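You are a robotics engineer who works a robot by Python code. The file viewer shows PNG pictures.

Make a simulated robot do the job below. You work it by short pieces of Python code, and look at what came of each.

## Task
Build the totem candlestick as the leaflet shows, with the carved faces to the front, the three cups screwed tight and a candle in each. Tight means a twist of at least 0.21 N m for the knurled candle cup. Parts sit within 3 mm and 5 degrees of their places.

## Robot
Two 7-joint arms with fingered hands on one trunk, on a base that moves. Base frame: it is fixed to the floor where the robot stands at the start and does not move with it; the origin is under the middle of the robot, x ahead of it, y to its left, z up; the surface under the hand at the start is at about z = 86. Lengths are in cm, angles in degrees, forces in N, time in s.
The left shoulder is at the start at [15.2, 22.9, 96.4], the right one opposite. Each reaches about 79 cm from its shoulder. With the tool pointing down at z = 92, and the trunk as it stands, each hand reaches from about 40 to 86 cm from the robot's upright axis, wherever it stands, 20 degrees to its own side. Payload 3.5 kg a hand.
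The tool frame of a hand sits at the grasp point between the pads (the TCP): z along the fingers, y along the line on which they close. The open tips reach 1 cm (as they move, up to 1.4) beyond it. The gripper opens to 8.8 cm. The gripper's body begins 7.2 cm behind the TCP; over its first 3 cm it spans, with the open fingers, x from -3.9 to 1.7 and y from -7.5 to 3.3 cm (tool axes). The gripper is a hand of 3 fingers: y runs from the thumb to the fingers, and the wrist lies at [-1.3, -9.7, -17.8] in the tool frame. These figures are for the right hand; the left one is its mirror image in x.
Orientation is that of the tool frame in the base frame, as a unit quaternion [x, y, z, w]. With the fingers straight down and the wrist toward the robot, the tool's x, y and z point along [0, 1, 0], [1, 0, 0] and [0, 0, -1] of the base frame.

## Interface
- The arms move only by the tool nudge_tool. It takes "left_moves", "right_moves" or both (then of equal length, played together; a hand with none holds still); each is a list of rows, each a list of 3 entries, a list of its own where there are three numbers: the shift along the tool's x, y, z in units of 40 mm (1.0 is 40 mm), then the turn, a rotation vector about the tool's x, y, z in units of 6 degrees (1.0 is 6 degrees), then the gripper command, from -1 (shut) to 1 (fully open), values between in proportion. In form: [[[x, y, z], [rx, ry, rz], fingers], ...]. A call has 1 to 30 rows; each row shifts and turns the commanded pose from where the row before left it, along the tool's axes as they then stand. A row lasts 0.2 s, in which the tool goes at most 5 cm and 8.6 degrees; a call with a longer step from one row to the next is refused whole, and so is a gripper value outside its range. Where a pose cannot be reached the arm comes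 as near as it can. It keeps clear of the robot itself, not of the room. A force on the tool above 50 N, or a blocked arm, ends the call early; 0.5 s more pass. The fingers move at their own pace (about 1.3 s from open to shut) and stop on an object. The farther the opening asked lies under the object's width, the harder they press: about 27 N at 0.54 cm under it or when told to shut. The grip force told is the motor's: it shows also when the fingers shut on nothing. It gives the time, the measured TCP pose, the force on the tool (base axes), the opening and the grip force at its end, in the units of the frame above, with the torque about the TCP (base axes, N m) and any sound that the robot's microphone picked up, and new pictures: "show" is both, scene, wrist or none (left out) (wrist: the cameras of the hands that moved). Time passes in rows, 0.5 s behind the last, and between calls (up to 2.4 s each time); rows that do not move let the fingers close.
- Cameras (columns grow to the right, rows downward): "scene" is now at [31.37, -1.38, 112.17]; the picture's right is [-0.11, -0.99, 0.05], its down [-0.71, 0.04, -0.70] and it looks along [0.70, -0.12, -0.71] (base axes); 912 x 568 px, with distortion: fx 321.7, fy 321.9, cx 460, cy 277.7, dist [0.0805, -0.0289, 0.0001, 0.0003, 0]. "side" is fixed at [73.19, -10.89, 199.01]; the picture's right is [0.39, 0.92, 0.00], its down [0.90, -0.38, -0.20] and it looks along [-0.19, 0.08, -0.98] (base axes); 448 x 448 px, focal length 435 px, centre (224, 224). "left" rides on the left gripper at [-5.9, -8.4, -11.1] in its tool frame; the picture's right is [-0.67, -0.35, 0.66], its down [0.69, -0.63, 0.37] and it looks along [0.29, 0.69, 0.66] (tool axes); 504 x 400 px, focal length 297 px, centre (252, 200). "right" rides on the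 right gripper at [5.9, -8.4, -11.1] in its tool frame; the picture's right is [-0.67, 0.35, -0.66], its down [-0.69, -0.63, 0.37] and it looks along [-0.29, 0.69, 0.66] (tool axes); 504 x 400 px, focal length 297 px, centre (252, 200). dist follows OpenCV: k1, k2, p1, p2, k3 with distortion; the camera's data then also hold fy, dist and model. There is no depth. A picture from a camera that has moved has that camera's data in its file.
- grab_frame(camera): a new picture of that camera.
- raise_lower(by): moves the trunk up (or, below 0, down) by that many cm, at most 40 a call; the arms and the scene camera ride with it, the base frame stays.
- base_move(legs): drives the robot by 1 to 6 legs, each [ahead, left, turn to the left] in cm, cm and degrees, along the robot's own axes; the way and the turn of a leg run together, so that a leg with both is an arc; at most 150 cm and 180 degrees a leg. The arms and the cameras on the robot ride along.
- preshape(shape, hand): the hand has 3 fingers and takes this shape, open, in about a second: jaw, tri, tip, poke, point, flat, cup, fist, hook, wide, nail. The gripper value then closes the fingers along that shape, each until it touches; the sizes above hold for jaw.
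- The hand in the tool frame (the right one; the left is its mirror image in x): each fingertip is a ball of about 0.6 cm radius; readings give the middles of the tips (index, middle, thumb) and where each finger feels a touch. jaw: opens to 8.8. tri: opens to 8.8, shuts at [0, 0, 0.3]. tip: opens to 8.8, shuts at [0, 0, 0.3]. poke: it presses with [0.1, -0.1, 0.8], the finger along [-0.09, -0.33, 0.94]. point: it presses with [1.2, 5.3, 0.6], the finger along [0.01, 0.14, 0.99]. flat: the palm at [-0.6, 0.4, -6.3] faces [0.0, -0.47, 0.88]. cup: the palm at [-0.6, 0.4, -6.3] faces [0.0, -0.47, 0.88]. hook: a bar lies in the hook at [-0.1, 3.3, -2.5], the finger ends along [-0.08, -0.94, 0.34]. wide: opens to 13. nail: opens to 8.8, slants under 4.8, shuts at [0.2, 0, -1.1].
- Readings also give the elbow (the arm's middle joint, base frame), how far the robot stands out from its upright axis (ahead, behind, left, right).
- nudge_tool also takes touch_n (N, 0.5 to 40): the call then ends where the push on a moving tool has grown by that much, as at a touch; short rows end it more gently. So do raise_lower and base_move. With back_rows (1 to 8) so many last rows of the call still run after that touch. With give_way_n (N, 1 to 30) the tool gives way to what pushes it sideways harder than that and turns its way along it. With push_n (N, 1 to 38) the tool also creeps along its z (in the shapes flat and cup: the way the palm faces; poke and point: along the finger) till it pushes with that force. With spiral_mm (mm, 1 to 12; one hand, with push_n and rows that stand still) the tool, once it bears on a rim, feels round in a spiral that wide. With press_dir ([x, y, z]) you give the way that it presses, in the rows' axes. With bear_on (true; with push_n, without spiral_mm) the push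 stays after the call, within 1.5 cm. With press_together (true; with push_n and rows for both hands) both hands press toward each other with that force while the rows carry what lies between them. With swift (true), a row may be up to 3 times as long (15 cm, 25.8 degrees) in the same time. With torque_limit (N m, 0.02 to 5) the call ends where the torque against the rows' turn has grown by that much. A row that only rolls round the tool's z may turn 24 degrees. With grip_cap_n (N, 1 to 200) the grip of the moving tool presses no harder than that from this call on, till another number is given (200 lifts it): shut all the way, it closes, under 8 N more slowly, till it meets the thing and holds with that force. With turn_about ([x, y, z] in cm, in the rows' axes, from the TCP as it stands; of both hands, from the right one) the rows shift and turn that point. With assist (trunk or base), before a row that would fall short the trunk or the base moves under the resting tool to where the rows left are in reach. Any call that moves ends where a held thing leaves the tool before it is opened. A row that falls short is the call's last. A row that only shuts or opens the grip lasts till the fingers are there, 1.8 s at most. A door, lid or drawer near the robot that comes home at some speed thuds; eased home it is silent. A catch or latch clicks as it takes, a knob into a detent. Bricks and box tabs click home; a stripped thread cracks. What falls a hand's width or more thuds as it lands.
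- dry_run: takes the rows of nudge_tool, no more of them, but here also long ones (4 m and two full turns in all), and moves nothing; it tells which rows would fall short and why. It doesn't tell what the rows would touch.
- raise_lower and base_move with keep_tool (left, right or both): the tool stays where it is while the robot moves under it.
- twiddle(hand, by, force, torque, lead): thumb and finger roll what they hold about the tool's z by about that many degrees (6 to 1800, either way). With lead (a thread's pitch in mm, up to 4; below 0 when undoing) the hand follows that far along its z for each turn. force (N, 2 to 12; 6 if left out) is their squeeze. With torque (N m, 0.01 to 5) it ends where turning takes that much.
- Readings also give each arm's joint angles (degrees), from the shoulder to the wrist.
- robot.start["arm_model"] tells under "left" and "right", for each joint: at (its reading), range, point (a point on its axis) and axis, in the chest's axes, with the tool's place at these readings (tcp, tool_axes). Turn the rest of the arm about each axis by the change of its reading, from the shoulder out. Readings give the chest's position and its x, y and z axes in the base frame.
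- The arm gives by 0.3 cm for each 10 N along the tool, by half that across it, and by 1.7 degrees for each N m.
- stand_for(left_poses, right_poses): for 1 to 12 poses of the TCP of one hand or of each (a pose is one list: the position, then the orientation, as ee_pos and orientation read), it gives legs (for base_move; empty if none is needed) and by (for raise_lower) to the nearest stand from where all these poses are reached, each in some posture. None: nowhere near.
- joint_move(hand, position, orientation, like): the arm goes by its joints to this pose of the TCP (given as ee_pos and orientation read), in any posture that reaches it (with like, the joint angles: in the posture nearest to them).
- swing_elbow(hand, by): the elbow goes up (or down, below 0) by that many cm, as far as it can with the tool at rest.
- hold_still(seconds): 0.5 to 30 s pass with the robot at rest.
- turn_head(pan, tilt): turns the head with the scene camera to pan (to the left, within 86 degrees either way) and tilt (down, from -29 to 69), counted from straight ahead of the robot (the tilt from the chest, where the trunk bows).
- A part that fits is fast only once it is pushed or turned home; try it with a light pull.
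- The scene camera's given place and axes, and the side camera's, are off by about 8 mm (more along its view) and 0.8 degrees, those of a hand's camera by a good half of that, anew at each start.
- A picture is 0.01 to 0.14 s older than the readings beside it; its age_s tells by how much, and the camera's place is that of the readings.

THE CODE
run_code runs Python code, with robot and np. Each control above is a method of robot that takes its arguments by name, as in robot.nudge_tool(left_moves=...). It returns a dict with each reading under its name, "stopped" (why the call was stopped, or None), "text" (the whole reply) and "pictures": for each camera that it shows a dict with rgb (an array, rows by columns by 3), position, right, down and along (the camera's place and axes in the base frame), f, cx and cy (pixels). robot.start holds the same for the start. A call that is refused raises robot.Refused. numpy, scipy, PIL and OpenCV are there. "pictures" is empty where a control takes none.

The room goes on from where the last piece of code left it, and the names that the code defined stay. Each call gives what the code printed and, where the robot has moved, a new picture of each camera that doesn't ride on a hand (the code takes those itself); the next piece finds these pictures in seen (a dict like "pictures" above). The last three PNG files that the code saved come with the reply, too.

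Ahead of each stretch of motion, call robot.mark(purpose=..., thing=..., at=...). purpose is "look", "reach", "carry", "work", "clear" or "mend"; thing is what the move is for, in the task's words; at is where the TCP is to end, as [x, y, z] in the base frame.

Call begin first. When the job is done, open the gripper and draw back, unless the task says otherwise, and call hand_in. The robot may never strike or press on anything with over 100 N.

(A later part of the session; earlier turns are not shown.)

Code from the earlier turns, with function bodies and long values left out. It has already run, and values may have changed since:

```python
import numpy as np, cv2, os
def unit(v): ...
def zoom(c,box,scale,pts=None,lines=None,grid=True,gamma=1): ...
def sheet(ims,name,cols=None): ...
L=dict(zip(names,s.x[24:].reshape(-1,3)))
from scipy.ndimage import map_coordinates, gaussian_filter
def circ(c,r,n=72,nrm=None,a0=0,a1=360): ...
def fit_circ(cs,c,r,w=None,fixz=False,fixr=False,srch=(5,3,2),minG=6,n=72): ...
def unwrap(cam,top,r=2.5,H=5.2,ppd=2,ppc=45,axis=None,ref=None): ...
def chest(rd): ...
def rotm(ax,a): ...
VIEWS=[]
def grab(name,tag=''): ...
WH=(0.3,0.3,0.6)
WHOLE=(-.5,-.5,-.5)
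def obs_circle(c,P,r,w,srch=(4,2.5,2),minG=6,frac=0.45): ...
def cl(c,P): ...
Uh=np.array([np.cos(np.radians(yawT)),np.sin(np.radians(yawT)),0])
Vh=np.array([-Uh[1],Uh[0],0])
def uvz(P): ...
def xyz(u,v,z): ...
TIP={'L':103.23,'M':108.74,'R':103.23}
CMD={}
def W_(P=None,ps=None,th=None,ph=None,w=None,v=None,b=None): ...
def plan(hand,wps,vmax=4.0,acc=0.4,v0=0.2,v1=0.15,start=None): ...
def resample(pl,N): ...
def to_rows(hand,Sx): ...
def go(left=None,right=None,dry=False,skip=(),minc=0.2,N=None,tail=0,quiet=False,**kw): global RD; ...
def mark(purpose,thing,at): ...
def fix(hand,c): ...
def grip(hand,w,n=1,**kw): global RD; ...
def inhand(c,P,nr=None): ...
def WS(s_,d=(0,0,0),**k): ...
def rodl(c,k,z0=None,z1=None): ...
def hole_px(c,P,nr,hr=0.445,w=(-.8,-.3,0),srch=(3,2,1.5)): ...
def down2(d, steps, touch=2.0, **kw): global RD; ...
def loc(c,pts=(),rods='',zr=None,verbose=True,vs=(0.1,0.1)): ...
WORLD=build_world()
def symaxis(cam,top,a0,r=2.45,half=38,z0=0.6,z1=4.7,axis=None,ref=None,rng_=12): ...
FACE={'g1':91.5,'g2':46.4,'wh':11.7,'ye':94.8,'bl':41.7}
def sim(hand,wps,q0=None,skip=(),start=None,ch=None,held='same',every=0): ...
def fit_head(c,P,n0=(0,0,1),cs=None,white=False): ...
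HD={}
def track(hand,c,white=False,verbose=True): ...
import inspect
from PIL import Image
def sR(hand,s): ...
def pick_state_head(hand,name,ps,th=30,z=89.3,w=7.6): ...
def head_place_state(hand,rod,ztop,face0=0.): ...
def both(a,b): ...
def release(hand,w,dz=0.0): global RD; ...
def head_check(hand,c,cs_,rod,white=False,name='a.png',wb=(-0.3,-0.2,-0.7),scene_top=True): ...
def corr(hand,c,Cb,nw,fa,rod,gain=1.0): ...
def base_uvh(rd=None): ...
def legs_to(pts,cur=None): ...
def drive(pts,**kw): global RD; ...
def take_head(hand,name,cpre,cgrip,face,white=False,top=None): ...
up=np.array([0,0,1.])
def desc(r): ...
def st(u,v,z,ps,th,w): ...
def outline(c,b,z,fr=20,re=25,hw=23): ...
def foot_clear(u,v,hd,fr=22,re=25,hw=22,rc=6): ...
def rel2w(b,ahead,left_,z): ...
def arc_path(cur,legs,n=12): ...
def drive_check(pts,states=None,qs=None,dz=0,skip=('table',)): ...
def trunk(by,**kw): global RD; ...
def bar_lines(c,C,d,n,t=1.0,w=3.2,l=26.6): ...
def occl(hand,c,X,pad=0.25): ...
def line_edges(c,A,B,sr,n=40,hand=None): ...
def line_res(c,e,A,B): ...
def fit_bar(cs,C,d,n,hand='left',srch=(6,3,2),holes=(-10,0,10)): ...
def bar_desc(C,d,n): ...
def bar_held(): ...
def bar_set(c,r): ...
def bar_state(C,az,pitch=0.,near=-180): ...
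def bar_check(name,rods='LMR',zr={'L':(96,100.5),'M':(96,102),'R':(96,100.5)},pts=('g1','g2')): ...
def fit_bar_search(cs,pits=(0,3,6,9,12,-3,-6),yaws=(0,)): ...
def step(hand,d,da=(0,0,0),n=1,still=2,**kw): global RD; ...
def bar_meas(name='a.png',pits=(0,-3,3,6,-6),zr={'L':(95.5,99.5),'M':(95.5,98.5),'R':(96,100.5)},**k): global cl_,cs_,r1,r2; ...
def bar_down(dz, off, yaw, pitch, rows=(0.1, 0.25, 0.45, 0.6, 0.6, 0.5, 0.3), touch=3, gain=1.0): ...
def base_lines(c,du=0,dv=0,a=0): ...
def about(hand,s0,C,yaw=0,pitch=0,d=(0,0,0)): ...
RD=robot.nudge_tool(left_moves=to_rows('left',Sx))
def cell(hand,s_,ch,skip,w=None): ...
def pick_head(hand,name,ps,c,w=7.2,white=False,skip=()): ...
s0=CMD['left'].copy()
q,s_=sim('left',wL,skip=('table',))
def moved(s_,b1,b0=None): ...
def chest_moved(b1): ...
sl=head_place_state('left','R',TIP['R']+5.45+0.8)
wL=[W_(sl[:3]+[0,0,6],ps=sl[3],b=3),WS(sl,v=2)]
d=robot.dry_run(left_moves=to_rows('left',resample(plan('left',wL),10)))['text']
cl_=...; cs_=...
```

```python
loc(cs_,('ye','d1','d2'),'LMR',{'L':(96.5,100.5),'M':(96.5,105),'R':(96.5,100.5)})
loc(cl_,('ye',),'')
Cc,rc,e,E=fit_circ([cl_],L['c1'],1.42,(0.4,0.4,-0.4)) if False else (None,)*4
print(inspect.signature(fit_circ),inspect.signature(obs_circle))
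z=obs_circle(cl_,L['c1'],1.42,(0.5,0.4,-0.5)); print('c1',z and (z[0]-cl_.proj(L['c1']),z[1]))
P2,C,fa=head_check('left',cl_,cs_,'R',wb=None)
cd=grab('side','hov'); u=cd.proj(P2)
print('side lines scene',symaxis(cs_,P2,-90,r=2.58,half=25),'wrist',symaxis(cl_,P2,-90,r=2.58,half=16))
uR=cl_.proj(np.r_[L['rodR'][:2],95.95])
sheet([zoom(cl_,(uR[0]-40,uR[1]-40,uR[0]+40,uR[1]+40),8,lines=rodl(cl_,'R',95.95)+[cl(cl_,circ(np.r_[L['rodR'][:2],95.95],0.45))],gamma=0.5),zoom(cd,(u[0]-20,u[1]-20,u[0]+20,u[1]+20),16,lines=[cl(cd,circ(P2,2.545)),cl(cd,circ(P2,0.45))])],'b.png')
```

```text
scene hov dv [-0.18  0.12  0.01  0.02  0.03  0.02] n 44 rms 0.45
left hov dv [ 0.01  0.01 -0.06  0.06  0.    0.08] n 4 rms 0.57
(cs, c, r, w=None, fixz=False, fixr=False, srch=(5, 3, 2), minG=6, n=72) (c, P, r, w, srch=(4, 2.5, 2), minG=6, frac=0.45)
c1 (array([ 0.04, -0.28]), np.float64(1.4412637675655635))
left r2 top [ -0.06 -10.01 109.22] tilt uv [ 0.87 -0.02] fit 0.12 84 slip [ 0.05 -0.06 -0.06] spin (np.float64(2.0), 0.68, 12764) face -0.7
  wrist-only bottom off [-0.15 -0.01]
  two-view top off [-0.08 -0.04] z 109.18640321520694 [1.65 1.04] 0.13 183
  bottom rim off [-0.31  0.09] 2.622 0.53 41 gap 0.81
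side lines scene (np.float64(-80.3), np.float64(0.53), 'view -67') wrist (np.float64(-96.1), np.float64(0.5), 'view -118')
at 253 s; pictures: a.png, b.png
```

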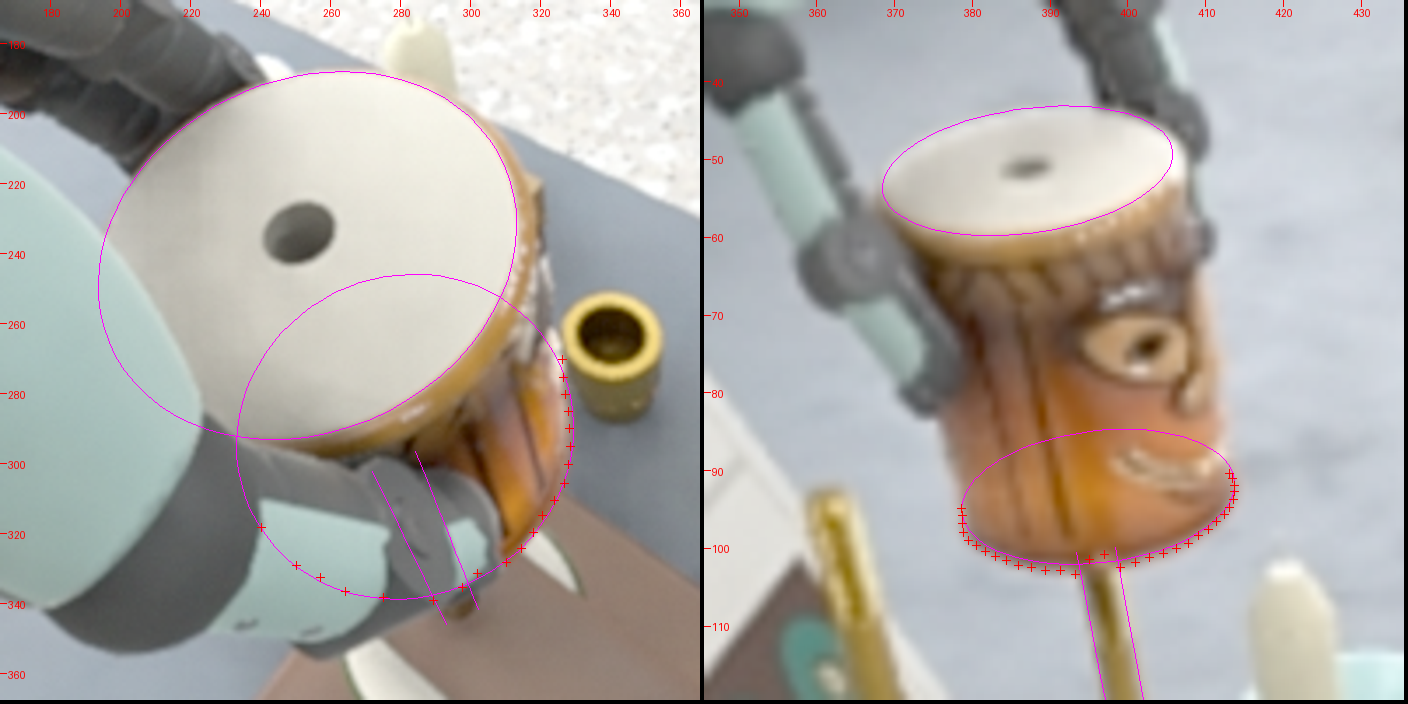

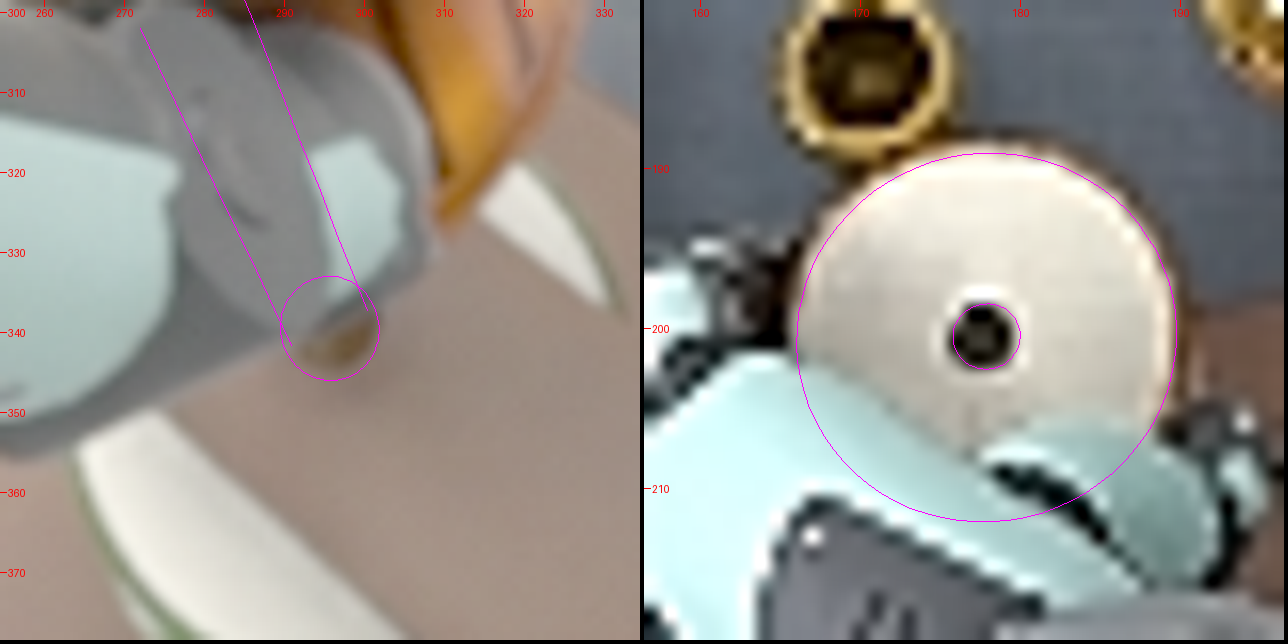

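```python
def side_lines(c,top,a0,axis=None,r=2.56,z0=2.3,z1=4.4,win=22,sep=(12,26)):
    I,ok=unwrap(c,top,r=r,H=5.4,ppd=2,ppc=20,axis=axis,ref=-Uh); G=np.log(I.mean(2)+10)[int((z0+.2)*20):int((z1+.2)*20)]; G=np.tile(np.median(G-gaussian_filter(G,(0,12),mode='wrap'),0),3); G=gaussian_filter(G,1.5)
    k0=int((a0+540)*2); best_=(9,0,0)
    for k in range(k0-2*win,k0+2*win):
        for s_ in range(sep[0],sep[1]+1):
            v=max(G[k-s_],G[k+s_])+0.3*(G[k-s_]+G[k+s_])
            if v<best_[0]: best_=(v,k/2-540,s_)
    v=c.p-top; va=np.degrees(np.arctan2(np.cross(-Uh,v)[2],-Uh@v)); return 'mid %.1f sep %d depth %.2f view %.0f'%(best_[1],best_[2],best_[0],va)
nw=unit(up+np.radians(1.0)*Uh+np.radians(0.2)*Vh)
for r_ in (2.5,2.6): print(r_,side_lines(cs_,P2,-90,nw,r_,win=12),side_lines(cl_,P2,-90,nw,r_,win=12))
```

```text
2.5 mid -91.0 sep 19 depth -0.26 view -67 mid -87.0 sep 21 depth -0.54 view -118
2.6 mid -90.0 sep 18 depth -0.27 view -67 mid -89.0 sep 19 depth -0.51 view -118
at 253 s; pictures: none, as the robot has not moved
```

```python
Cb=np.r_[(L['rodR']-0.16*Uh-0.03*Vh)[:2],P2[2]-5.45]
d=corr('left',cl_,Cb,nw,0.2,'R'); d[2]=-2.3
down2({'left':tuple(d)},[0.15,0.2,0.2,0.2,0.3,0.35,0.45,0.45],touch=2.5)
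cl_=grab('left','hov'); cs_=grab('scene','hov')
loc(cs_,('ye','d1','d2'),'LMR',{'L':(96.5,100.5),'M':(96.5,105),'R':(96.5,99)}); loc(cl_,('ye',),'')
P2,C,fa=head_check('left',cl_,cs_,'R',wb=None,name='c.png')
```

```text
left fix [-0.07  0.04  0.07 -0.   -0.17 -0.03]
corr [ 0.1  -0.01  0.   -0.21 -0.81  0.62]
t 255.1 stop: None
left z 105.04 dev [ 0.23 -0.14 -0.05  0.1   0.17 -0.17] F [-1.2, 0.0, -1.6] T [0.03, 0.01, 0.01] w 4.77 gf 12.1
   left_touch : [[-0.35, 2.59, 0.25], [0.84, 2.46, 0.41], [-0.01, -2.81, 0.26]]
scene hov dv [-0.18  0.11 -0.01  0.01  0.03  0.02] n 41 rms 0.44
left hov dv [ 0.07 -0.01  0.04 -0.02 -0.03  0.04] n 3 rms 0.45
left r2 top [  0.15  -9.98 106.93] tilt uv [0.59 0.01] fit 0.12 85 slip [ 0.07 -0.07 -0.06] spin (np.float64(0.5), 0.74, 12747) face -2.2
  wrist-only bottom off [0.08 0.02]
  two-view top off [ 0.13 -0.  ] z 106.8979073911042 [1.04 1.26] 0.15 181
  bottom rim off [0.01 0.06] 2.671 0.56 36 gap -1.48
at 255 s; pictures: scene, side, c.png
```

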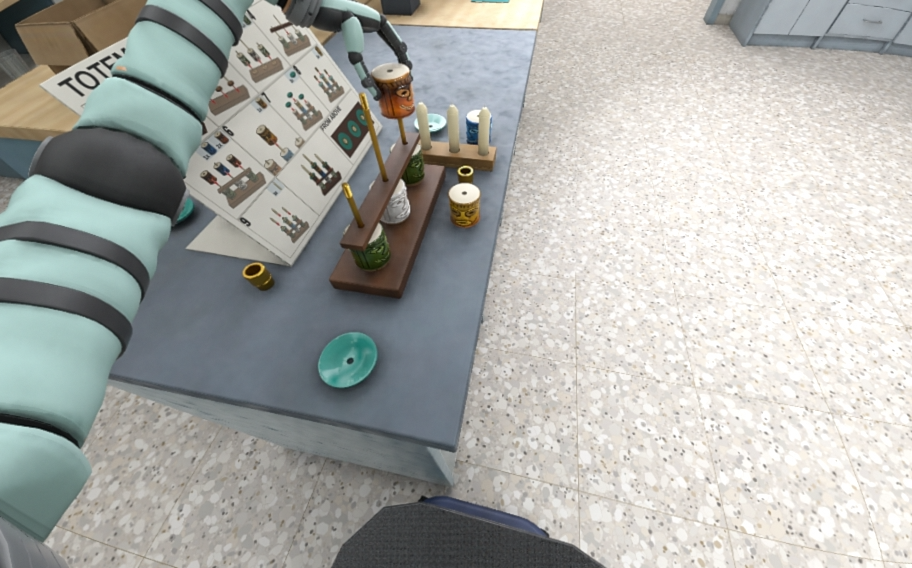

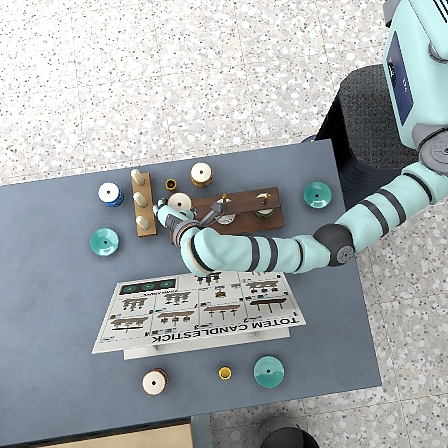

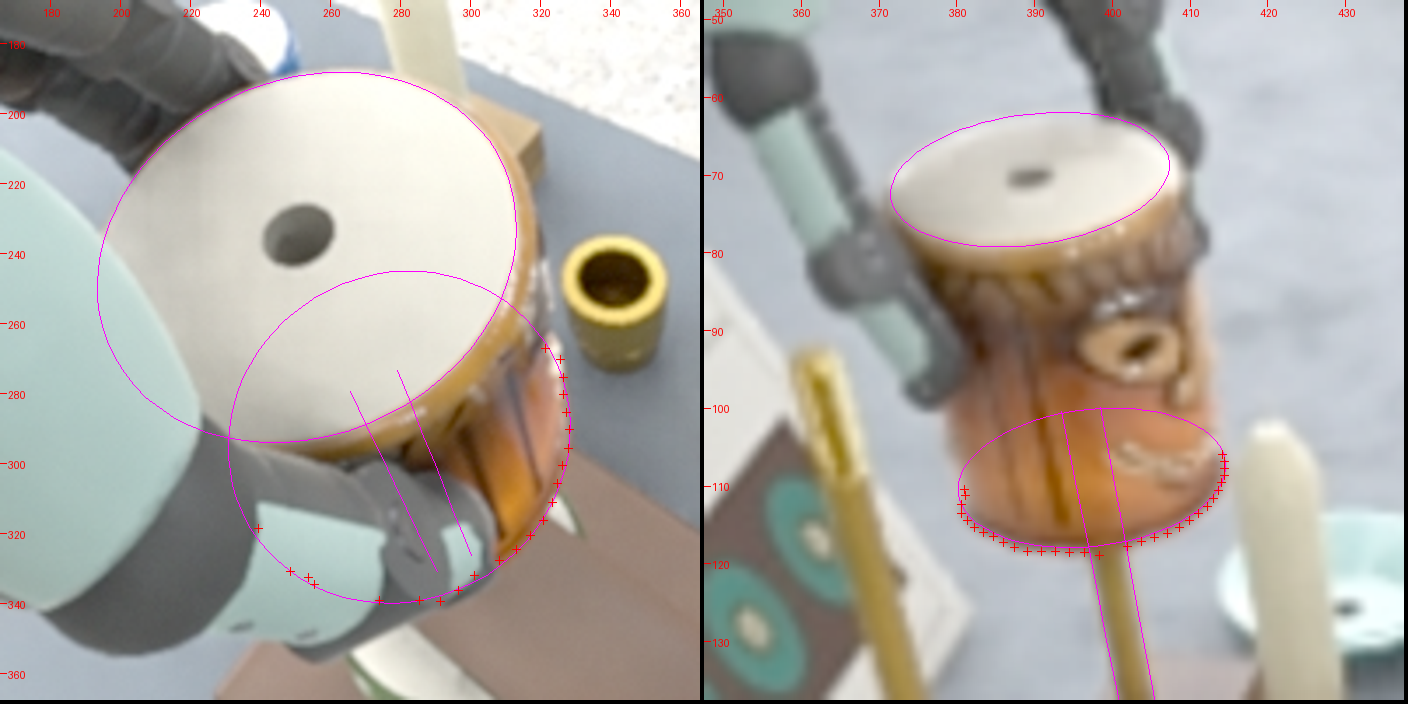

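```python
print(side_lines(cs_,P2,-90,None,2.56,win=12),side_lines(cl_,P2,-90,None,2.56,win=12))
d=-0.1*Uh
down2({'left':(d[0],d[1],-5.6,0.3,-0.4,0)},[0.6,1.2,1.4,1.1,0.6,0.3,0.2,0.2],touch=4.5)
cl_=grab('left','low'); cs_=grab('scene','low')
loc(cs_,('ye','d1','d2'),'LM',{'L':(96.5,100.5),'M':(96.5,105)}); loc(cl_,('ye',),'')
P,nw,fa=track('left',cl_)
print(side_lines(cs_,P,-90,None,2.56,win=12),side_lines(cl_,P,-90,None,2.56,win=12))
sheet([zoom(cl_,(140,100,400,380),3)],'a.png')
```

```text
mid -91.0 sep 19 depth -0.22 view -67 mid -89.0 sep 19 depth -0.44 view -117
t 258.5 stop: stopped in row 8 (left hand): the force on the tool changed by as much as was asked; the commanded pose now lies on the row's line, as far along as the tool got
left z 99.65 dev [ 0.08 -0.2   0.   -0.12  0.62 -0.04] F [1.3, 0.4, 0.3] T [0.01, -0.02, 0.0] w 4.77 gf 11.6
   left_touch : [[-0.37, 2.58, 0.33], [0.84, 2.5, 0.38], [-0.03, -2.78, 0.28]]
scene low dv [-0.15  0.09 -0.01  0.02  0.04  0.02] n 27 rms 0.44
left low dv [ 0.03 -0.05 -0.03 -0.02 -0.02  0.01] n 1 rms 0.25
left r2 top [ -0.08 -10.03 101.6 ] tilt uv [-1.08  0.24] fit 0.13 69 slip [-0.01 -0.05 -0.02] spin (np.float64(2.75), 0.78, 12928) face 0.0
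mid -91.0 sep 19 depth -0.24 view -67 mid -89.5 sep 19 depth -0.61 view -118
at 259 s; pictures: scene, side, a.png
```

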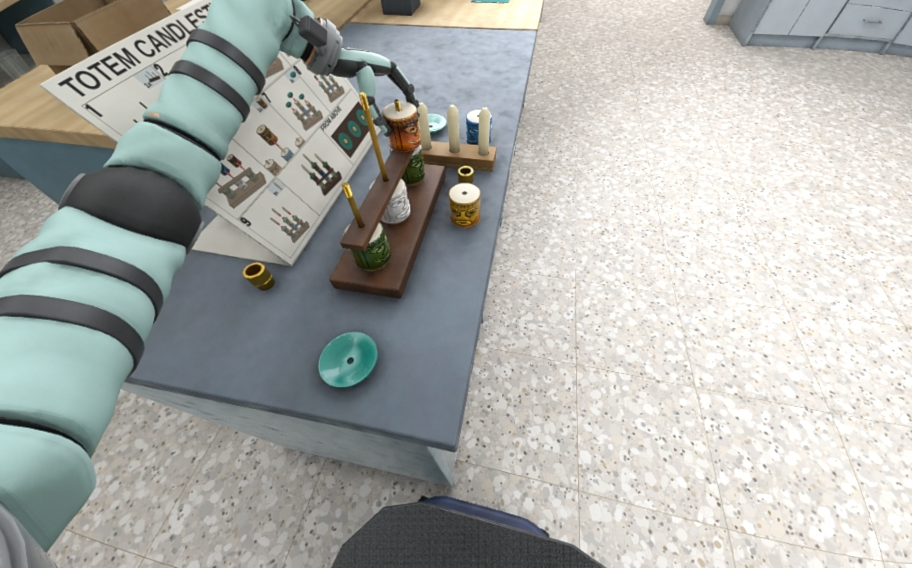

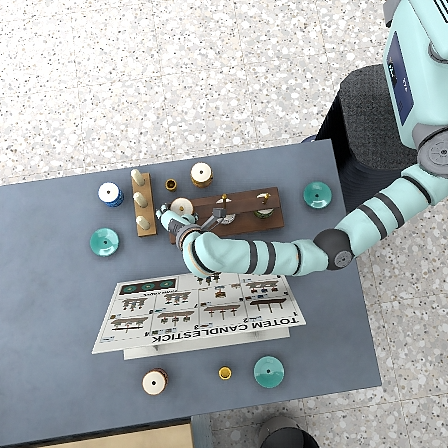

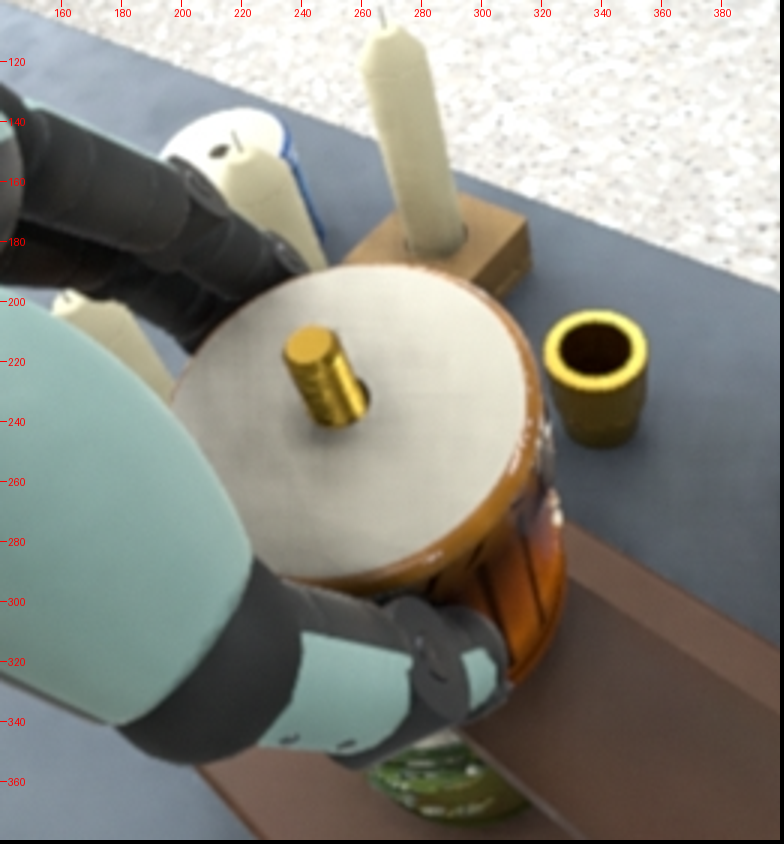

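```python
WORLD['hR2']=('cyl',L['rodR'][:2].copy(),2.75,95.9,101.6)
mark('clear','red head',xyz(1,-4,118))
release('left',6.8)
s1=CMD['left'].copy(); R=sR('left',s1)
wL=[W_(s1[:3]-5*R[:,2],v=2,b=2.5),W_(xyz(4,-7,112),ps=-100,b=4),W_(xyz(3,-3,118),ps=-65,th=30,ph=0,w=7.2)]
q,s_=sim('left',wL,skip=('table',)); b1=(16.5,58.5,-92)
drive_check([b1],{'left':s_,'right':CMD['right']},{'left':q})
sp=pick_state_head('left','r1',-45,w=7.2)
wL2=[W_(xyz(41,-17,104),ps=-48,b=5),WS(sp,(0,0,5),w=7.2,v=2.5)]
q2,s2=sim('left',wL2,q0=q,start=moved(s_,b1),ch=chest_moved(b1),skip=('table',)); sim('left',[WS(sp)],q0=q2,start=s2,ch=chest_moved(b1),skip=('table','r1'))
```

```text
left released t 259.7 None w 6.77 F [-0.3, -0.1, 0.8] []
  left 10 [(0.4, 'hR2', 4, 0), (2.5, 'bar', 20, 0), (2.6, 'rodR', 7, 0), (4.5, 'leaf', 44, 4)] ik 0.0 margin 42 j4 [  92.   73.  -37.   92.  107. -103.  106.] elbow [ 23.  28. 116.]
legs [[-1.7, 39.2, -1.3]] foot 3.5
  left [(3.8, 'leaf', 20, 7), (8.9, 'rodM', 0, 0), (13.3, 'strut3', 0, 7)] ends [ 40.91  -2.77 118.  ]
  right [(13.5, 'rodL', 10, 12), (17.1, 'rodM', 10, 12), (23.7, 'bar', 10, 9)] ends [-11.02  18.89 111.8 ]
  left 11 [(2.2, 'r1', 20, 11), (3.0, 'leaf', 35, 9), (4.0, 'strut-21', 0, 11), (12.9, 'strut3', 0, 3)] ik 0.0 margin 37 j4 [ 88.  36. -51.  39.  63. -68. 101.] elbow [ 46.  19. 107.]
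  left 3 [(3.2, 'foot', 0, 3), (3.7, 'leaf', 35, 0), (3.9, 'strut-21', 35, 2)] ik 0.0 margin 35 j4 [ 85.  34. -52.  37.  59. -61. 100.] elbow [ 45.  19. 105.]
at 260 s; pictures: scene, side
```

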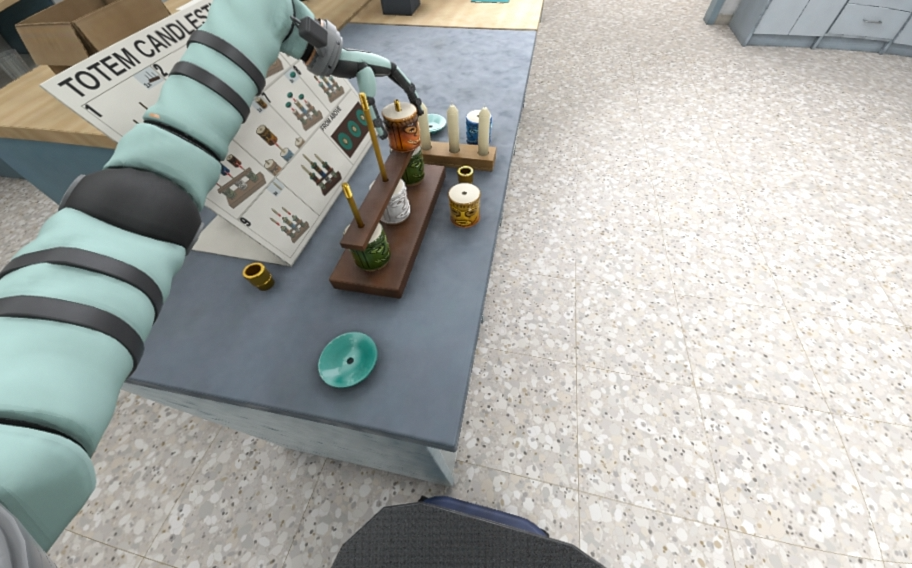

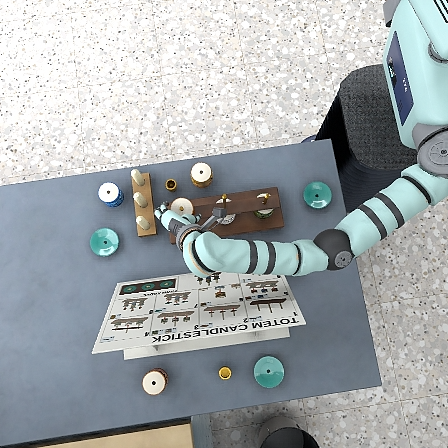

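```python
mark('reach','red head',sp[:3])
go(left=wL,skip=('table',))
drive([b1])
sim('left',wL2,skip=('table',))
Sx=np.r_[resample(plan('left',wL2),14),[sp]]; d=robot.dry_run(left_moves=to_rows('left',Sx))['text']; print(d)
if 'every row is in reach' in d:
    go(left=wL2,skip=('table',),minc=1.0,tail=1)
    cl_=grab('left','r1 hover'); P_,n_,e,n=fit_head(cl_,L['r1']); print(uvz(P_),uvz(cl_.onz(cl_.proj(P_),91.6)),e,n,uvz(L['r1']))
    Image.fromarray(cl_.rgb).resize((1008,800),Image.LANCZOS).save('b.png')
```

```text
left rows 10 clear [(0.4, 'hR2', 4, 0), (4.5, 'leaf', 44, 4), (5.7, 'rodM', 0, 6)] ik 0.01 q [  92.   73.  -37.   92.  107. -103.  106.]
left t 262.3 uvz [  3.13  -3.03 117.87] ang [-64.81  30.27   0.13] w 7.05 gf 0.1 dev [ 0.12 -0.07 -0.13  0.19  0.27  0.13] F [-0.1, -0.9, 0.1] T [-0.02, 0.0, -0.03] q [91.4, 73.8, -36.0, 92.4, 107.7, -103.0, 106.0]
   left joints allow a turn about the tool's z of : [120.0, -70.0]
t 265.4 stop None base [ 16.88  58.84 -92.03] stands out [65.7, 26.0, 53.1, 57.2]
left [ 41.33  -2.78 117.97] [-66.12  30.24   0.13   7.2 ] [91.3, 73.8, -36.0, 92.5, 107.7, -102.9, 106.0]
right [-10.62  18.92 111.9 ] [-88.84  29.72   0.24   7.6 ] [62.6, 127.0, -31.0, 127.8, 146.5, -52.1, 50.2]
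  left 11 [(2.2, 'r1', 20, 11), (3.0, 'leaf', 35, 9), (4.0, 'strut-21', 0, 11), (13.1, 'strut3', 0, 3)] ik 0.0 margin 35 j4 [ 89.  35. -50.  37.  63. -67.  99.] elbow [ 45.  19. 107.]
every row is in reach
left fingertips at the last pose, as now bent (base frame): [[84.4, -36.7, 89.6], [85.5, -36.0, 88.9], [80.6, -29.3, 89.4]]
left rows 12 clear [(2.2, 'r1', 20, 11), (3.0, 'leaf', 35, 9)] ik 0.01 q [ 89.  35. -50.  37.  63. -67.  99.]
left t 268.1 uvz [ 38.29 -22.47  94.8 ] ang [-45.07  30.07  -0.03] w 7.05 gf 0.1 dev [-0.12  0.19  0.15 -0.07  0.07 -0.03] F [0.0, -0.5, 0.3] T [0.0, -0.02, 0.04] q [88.0, 36.5, -49.4, 41.4, 61.9, -68.9, 101.6]
   left joints allow a turn about the tool's z of : [40.0, -10.0]
[ 38.41 -22.69  91.84] [ 38.5  -22.79  91.6 ] 0.1 79 [ 38.39 -22.69  91.6 ]
at 268 s; pictures: scene, side, b.png
```

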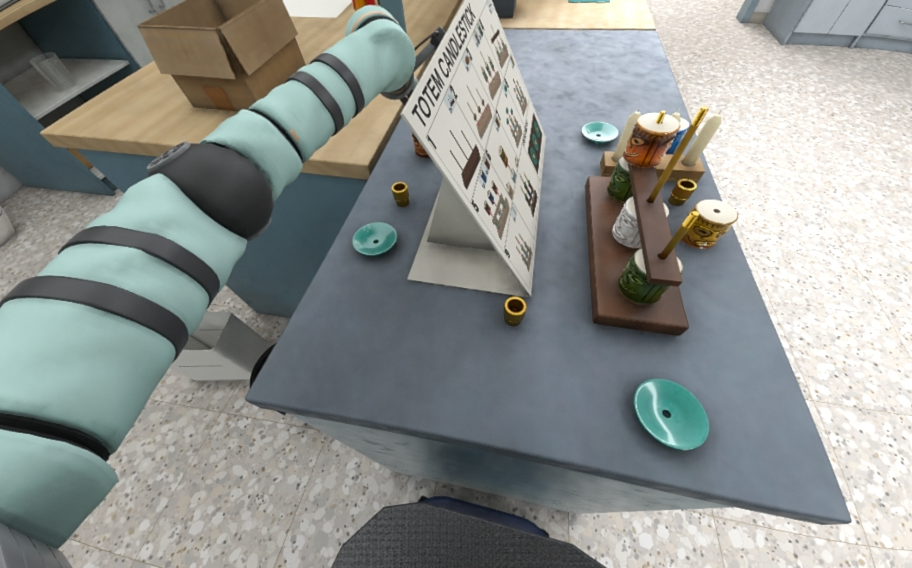

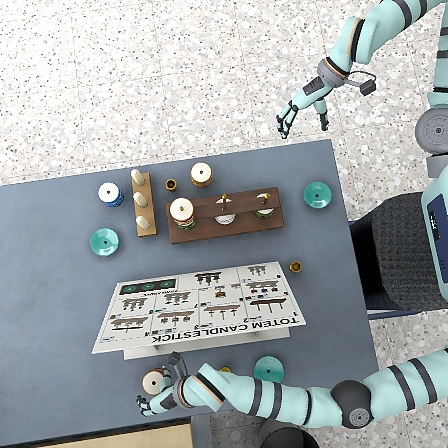

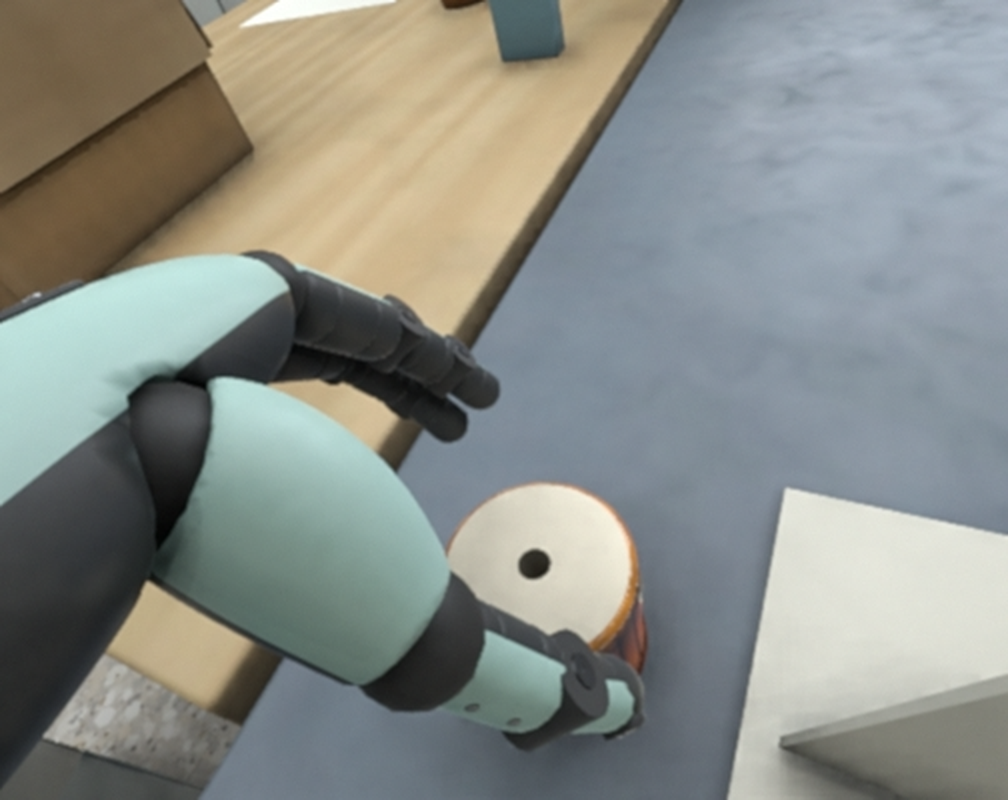

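```python
L['r1']=xyz(38.43,-22.71,91.6)
cl_=pick_head('left','r1',-45,cl_)
s0=CMD['left'].copy(); HD['left']['ps_place']=-126
sl=head_place_state('left','L',TIP['L']+5.45+0.8); print(uvz(sl[:3]),sl[3:])
wL=[W_(s0[:3]+[0,0,8]+1.0*Uh,v=2,b=4),W_(xyz(41,-11,110),ps=-65,b=6),W_(xyz(37,7,119.5),ps=-105)]
q,s_=sim('left',wL,skip=('table',))
for b1 in ((-12,58.7,-91),(-16,58.7,-91),(-20,58.7,-91)):
    s2=moved(s_,b1); ch=chest_moved(b1); drive_check([b1],{'left':s_,'right':CMD['right']},{'left':q})
    q2,s3=sim('left',[W_(sl[:3]+[0,0,6],ps=sl[3],b=3),WS(sl)],q0=q,start=s2,ch=ch,skip=('table',))
    sim('left',[W_(sl[:3]+[0,0,-7.8])],q0=q2,start=s3,ch=ch,skip=('table','bar'),held=None)
```

```text
left fix [-0.23  0.12  0.09 -0.07  0.07 -0.06]
left rows 6 clear [(3.2, 'foot', 0, 5), (3.4, 'leaf', 35, 0), (3.9, 'strut-21', 0, 1)] ik 0.02 q [ 85.  33. -51.  35.  59. -61.  99.]
left t 270.4 uvz [ 38.54 -22.63  89.45] ang [-45.1   30.04   0.08] w 7.05 gf 0.1 dev [ 0.05  0.   -0.2  -0.1   0.04  0.08] F [0.1, -0.4, 0.3] T [0.0, 0.01, 0.0] q [84.4, 34.1, -50.2, 37.8, 58.0, -61.8, 100.0]
   left joints allow a turn about the tool's z of : [40.0, -10.0]
[ 38.2  -22.71  91.6 ] in tool [-0.12 -0.14  0.21]
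left t 271.9 stop: None pos [82.87, -32.94, 89.44] w 4.87 gf 12.3 F [0.3, 0.5, -0.1] tips [[-0.43, 3.03, 0.27], [0.89, 2.99, 0.3], [0.05, -3.13, 0.32]]
   left_mean force : [-0.16, 0.04, -0.09]
   left_touch : [[-0.49, 2.74, 0.31], [0.77, 2.7, 0.33], [0.0, -2.64, 0.24]]
   right_mean force : [0.04, -0.05, 0.07]
r1 top [ 38.27 -22.75  91.55] fit 0.13 80 spin in grip (np.float64(-0.75), 0.92, 13824) hand yaw -0.0
[  0.09   9.86 107.02] [-125.37   29.99    0.07    0.  ]
  left 15 [(2.7, 'foot', 109, 0), (3.3, 'leaf', 35, 4), (3.9, 'strut-21', 35, 0), (10.2, 'strut3', 109, 11)] ik 0.0 margin 29 j5 [  85.   76.  -23.   96.  135. -103.   76.] elbow [ 63.  30. 115.]
legs [[0.9, -28.8, 1.0]] foot 4.3
  left [(3.3, 'leaf', 109, 3), (11.8, 'rodM', 111, 12), (12.4, 'strut3', 113, 3)] ends [  9.07   7.22 119.5 ]
  right [(13.3, 'rodL', 10, 0), (16.9, 'rodM', 10, 0), (23.3, 'bar', 10, 4)] ends [-38.76  18.28 111.9 ]
  left 6 [(1.9, 'rodL', 110, 6), (3.7, 'leaf', 42, 6), (4.3, 'rodM', 26, 6)] ik 0.0 margin 29 j5 [ 69.  61. -22. 108. 127. -94.  62.] elbow [ 32.  27. 106.]
  left 4 [(2.1, 'rodL', 0, 2), (2.8, 'leaf', 40, 4), (2.9, 'hL', 20, 4), (4.2, 'rodM', 26, 1)] ik 0.0 margin 32 j4 [ 57.  58. -21. 112. 117. -89.  56.] elbow [ 32.  29. 100.]
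legs [[1.0, -32.8, 1.0]] foot 4.3
  left [(3.3, 'leaf', 106, 4), (9.9, 'rodM', 112, 12), (12.4, 'strut3', 113, 2)] ends [  5.07   7.22 119.5 ]
  right [(13.3, 'rodL', 10, 0), (16.9, 'rodM', 10, 0), (22.3, 'bar', 10, 3)] ends [-42.76  18.28 111.9 ]
  left 6 [(1.9, 'rodL', 110, 6), (4.3, 'rodM', 26, 6), (5.2, 'leaf', 41, 6)] ik 0.0 margin 26 j5 [ 65.  66. -18. 106. 132. -96.  57.] elbow [ 30.  29. 106.]
  left 4 [(2.1, 'rodL', 0, 2), (2.9, 'hL', 20, 4), (3.8, 'leaf', 40, 4), (4.2, 'rodM', 26, 1)] ik 0.0 margin 32 j5 [ 53.  62. -16. 110. 122. -90.  50.] elbow [ 30.  31. 101.]
legs [[1.1, -36.8, 1.0]] foot 4.3
  left [(3.3, 'leaf', 110, 2), (9.2, 'rodM', 113, 12), (12.4, 'strut3', 113, 2)] ends [  1.07   7.22 119.5 ]
  right [(13.3, 'rodL', 10, 0), (16.9, 'rodM', 10, 0), (23.1, 'bar', 10, 3)] ends [-46.76  18.28 111.9 ]
  left 6 [(1.9, 'rodL', 110, 6), (4.3, 'rodM', 26, 6), (6.5, 'leaf', 41, 6)] ik 0.0 margin 22 j5 [ 61.  70. -14. 104. 137. -98.  51.] elbow [ 28.  32. 106.]
  left 4 [(2.1, 'rodL', 0, 2), (2.9, 'hL', 20, 4), (4.2, 'rodM', 26, 1), (5.8, 'leaf', 40, 2)] ik 0.0 margin 27 j5 [ 48.  65. -11. 108. 128. -92.  45.] elbow [ 28.  33. 101.]
at 272 s; pictures: scene, side
```

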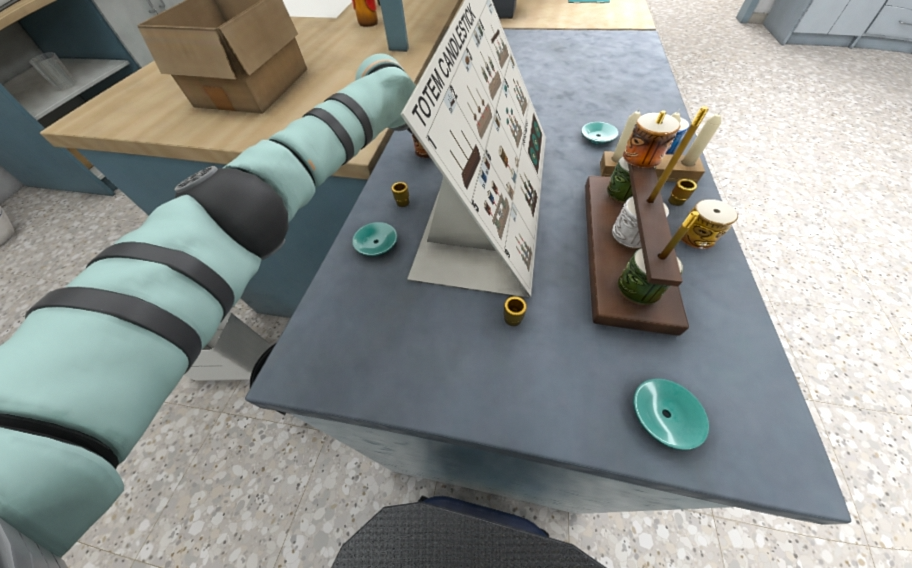

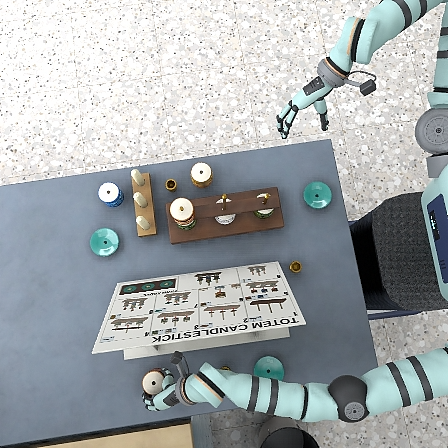

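```python
mark('carry','red head',sl[:3])
go(left=wL,skip=('table',),minc=1.0)
drive([(-17,58.7,-91)])
cl_=grab('left','r1 lifted'); track('left',cl_)
HD['left']['ft']=unit(HD['left']['ft0']-HD['left']['nt']*(HD['left']['ft0']@HD['left']['nt']))
sl=head_place_state('left','L',TIP['L']+5.45+0.8); print(uvz(sl[:3]),sl[3:])
wL=[W_(sl[:3]+[0,0,6],ps=sl[3],b=3),WS(sl,v=2)]
sim('left',wL,skip=('table',)); d=robot.dry_run(left_moves=to_rows('left',resample(plan('left',wL),10)))['text']; print(d)
if 'every row is in reach' in d:
    go(left=wL,skip=('table',),minc=1.0,tail=1)
    cl_=grab('left','hov'); cs_=grab('scene','hov')
    loc(cs_,('ye','d1','d2'),'LM',{'L':(96.5,100.5),'M':(96.5,101)}); loc(cl_,('ye','d1'),'')
    P2,C,fa=head_check('left',cl_,cs_,'L',wb=None)
    print(side_lines(cs_,P2,-90,None,2.56,win=12),side_lines(cl_,P2,-90,None,2.56,win=12))
    Image.fromarray(cl_.rgb).resize((1008,800),Image.LANCZOS).save('c.png')
```

```text
left rows 15 clear [(2.7, 'foot', 109, 0), (3.3, 'leaf', 35, 4), (4.5, 'strut-21', 35, 2)] ik 0.02 q [  85.   76.  -23.   96.  135. -103.   76.]
left t 276.1 uvz [ 37.26   6.84 119.37] ang [-105.05   30.02    0.32] w 4.81 gf 12.1 dev [ 0.21 -0.22 -0.13 -0.05  0.02  0.32] F [1.0, -0.8, -1.1] T [0.02, 0.02, -0.04] q [86.3, 77.5, -25.8, 96.2, 136.3, -101.5, 75.0]
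   left_touch : [[-0.51, 2.7, 0.29], [0.79, 2.53, 0.48], [0.02, -2.71, 0.28]]
   left joints allow a turn about the tool's z of : [70.0, -80.0]
t 278.8 stop None base [-17.79  58.25 -90.43] stands out [57.5, 25.9, 54.7, 57.3]
left [  3.77   7.03 119.5 ] [-103.78   29.9     0.2     0.  ] [86.3, 77.5, -25.8, 96.2, 136.3, -101.5, 75.0]
right [-44.38  17.99 111.78] [-87.84  29.72  -0.02   7.6 ] [62.8, 127.1, -30.9, 127.7, 146.9, -52.3, 50.2]
   left_touch : [[-0.52, 2.68, 0.28], [0.8, 2.59, 0.44], [0.05, -2.73, 0.28]]
left r1 top [  3.44   7.14 121.58] tilt uv [ 1.49 -0.55] fit 0.12 86 slip [ 0.05 -0.01  0.01] spin (np.float64(0.0), 0.7, 13805) face 21.7
[  0.1    9.85 107.06] [-125.37   28.46    0.23    0.  ]
  left 7 [(1.9, 'rodL', 110, 7), (4.4, 'rodM', 26, 7), (6.1, 'leaf', 41, 7)] ik 0.0 margin 24 j5 [ 66.  70. -19. 106. 134. -94.  53.] elbow [ 30.  30. 107.]
every row is in reach
left fingertips at the last pose, as now bent (base frame): [[51.1, 6.4, 107.0], [51.8, 5.5, 106.2], [56.0, 10.1, 106.8]]
left rows 8 clear [(1.9, 'rodL', 110, 7), (7.1, 'rodM', 113, 3)] ik 0.01 q [ 66.  70. -19. 106. 134. -94.  53.]
left t 280.6 uvz [  0.25   9.87 106.86] ang [-125.58   28.7     0.23] w 4.82 gf 11.9 dev [ 0.15 -0.01 -0.2  -0.21  0.24 -0.  ] F [-0.4, 0.0, -1.5] T [0.0, 0.01, 0.04] q [64.8, 70.1, -18.6, 106.8, 134.4, -93.8, 53.3]
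   left_touch : [[-0.5, 2.73, 0.27], [0.77, 2.61, 0.33], [0.0, -2.72, 0.27]]
   left joints allow a turn about the tool's z of : [50.0, -110.0]
scene hov dv [-0.16  0.1  -0.    0.02  0.05  0.02] n 23 rms 0.45
left hov dv [ 0.   -0.02  0.02 -0.02 -0.   -0.  ] n 1 rms 0.12
left r1 top [  0.13  10.06 109.03] tilt uv [-0.4  -0.41] fit 0.13 78 slip [ 0.05 -0.01  0.02] spin (np.float64(0.5), 0.8, 13719) face 0.5
  wrist-only bottom off [0.17 0.11]
  two-view top off [0.13 0.06] z 109.0132454966463 [ 0.38 -0.28] 0.2 151
  bottom rim off [0.08 0.14] 2.727 0.42 47 gap 0.66
mid -90.5 sep 19 depth -0.35 view -61 mid -86.5 sep 21 depth -0.19 view -127
at 281 s; pictures: scene, side, a.png, c.png
```

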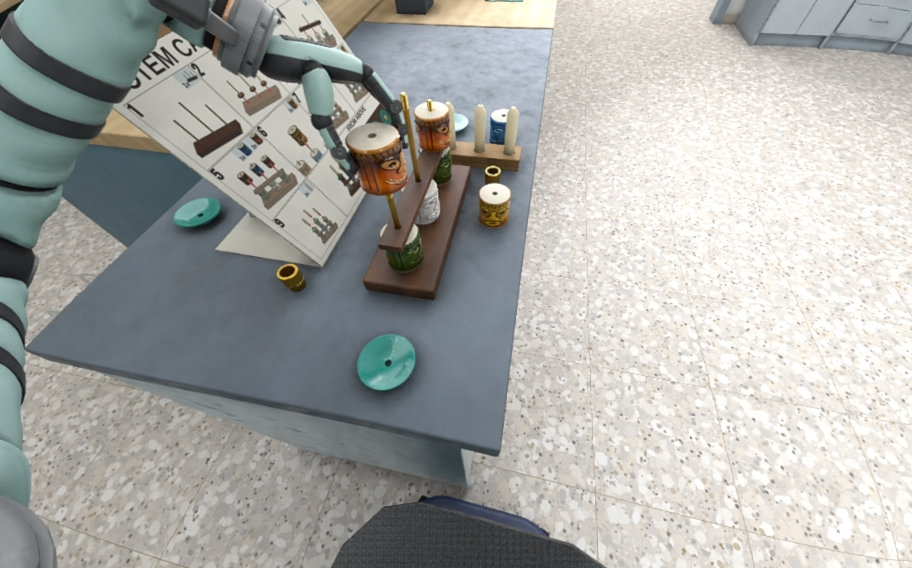

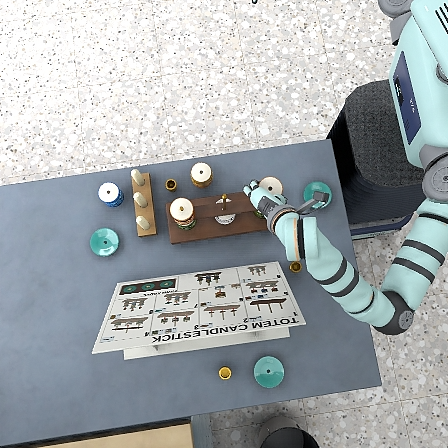

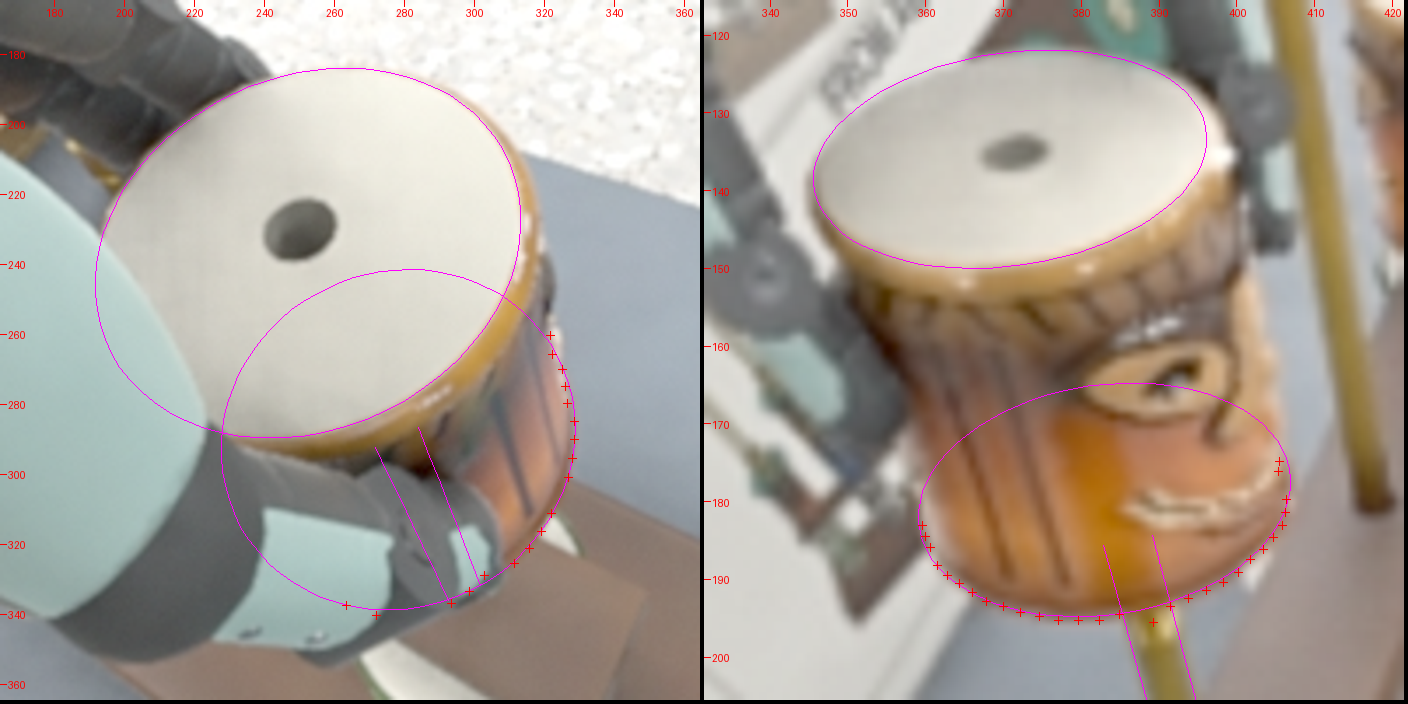

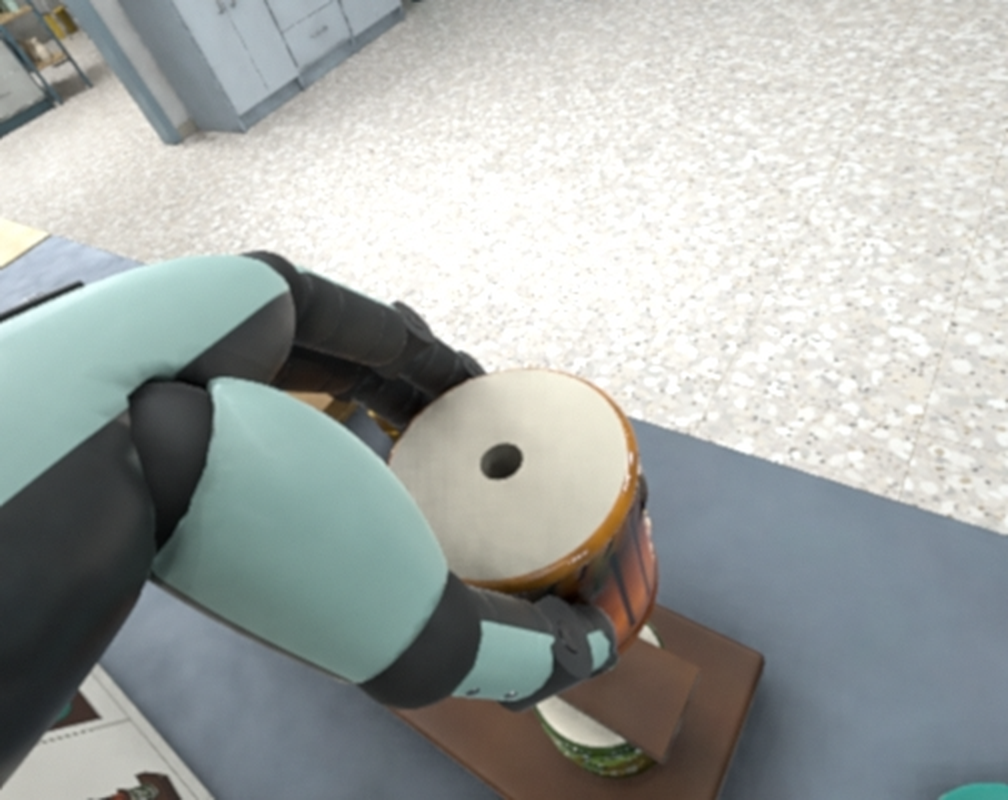

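```python
cd=grab('side','hov'); V=VIEWS if isinstance(VIEWS,list) else list(VIEWS.values())
def side_xy(cd,P,hr=0.45):
    h=hole_px(cd,P,up,hr=hr,w=WHOLE,srch=(2,1.5,1.5)); return cd.onz(h[0],P[2])
print('held',uvz(side_xy(cd,P2)),'fit',uvz(P2))
for k in ('ye','bl'): print(k,uvz(side_xy(cd,L[k]))-uvz(L[k]))
tR=np.r_[L['rodR'][:2],101.58]; print('R head',uvz(cd.onz(cd.proj(fit_head(cd,tR)[0]),101.58))-uvz(tR))
z=obs_circle(cl_,L['g2'],2.54,WH,frac=0.15); print(z and cl_.onz(z[0],94.97)-L['g2'])
```

```text
held [  0.12   9.94 109.01] fit [  0.12  10.05 109.01]
ye [0.01 0.03 0.  ]
bl [0.01 0.   0.  ]
R head [-0.07 -0.09  0.  ]
[0.01 0.05 0.  ]
at 281 s; pictures: none, as the robot has not moved
```

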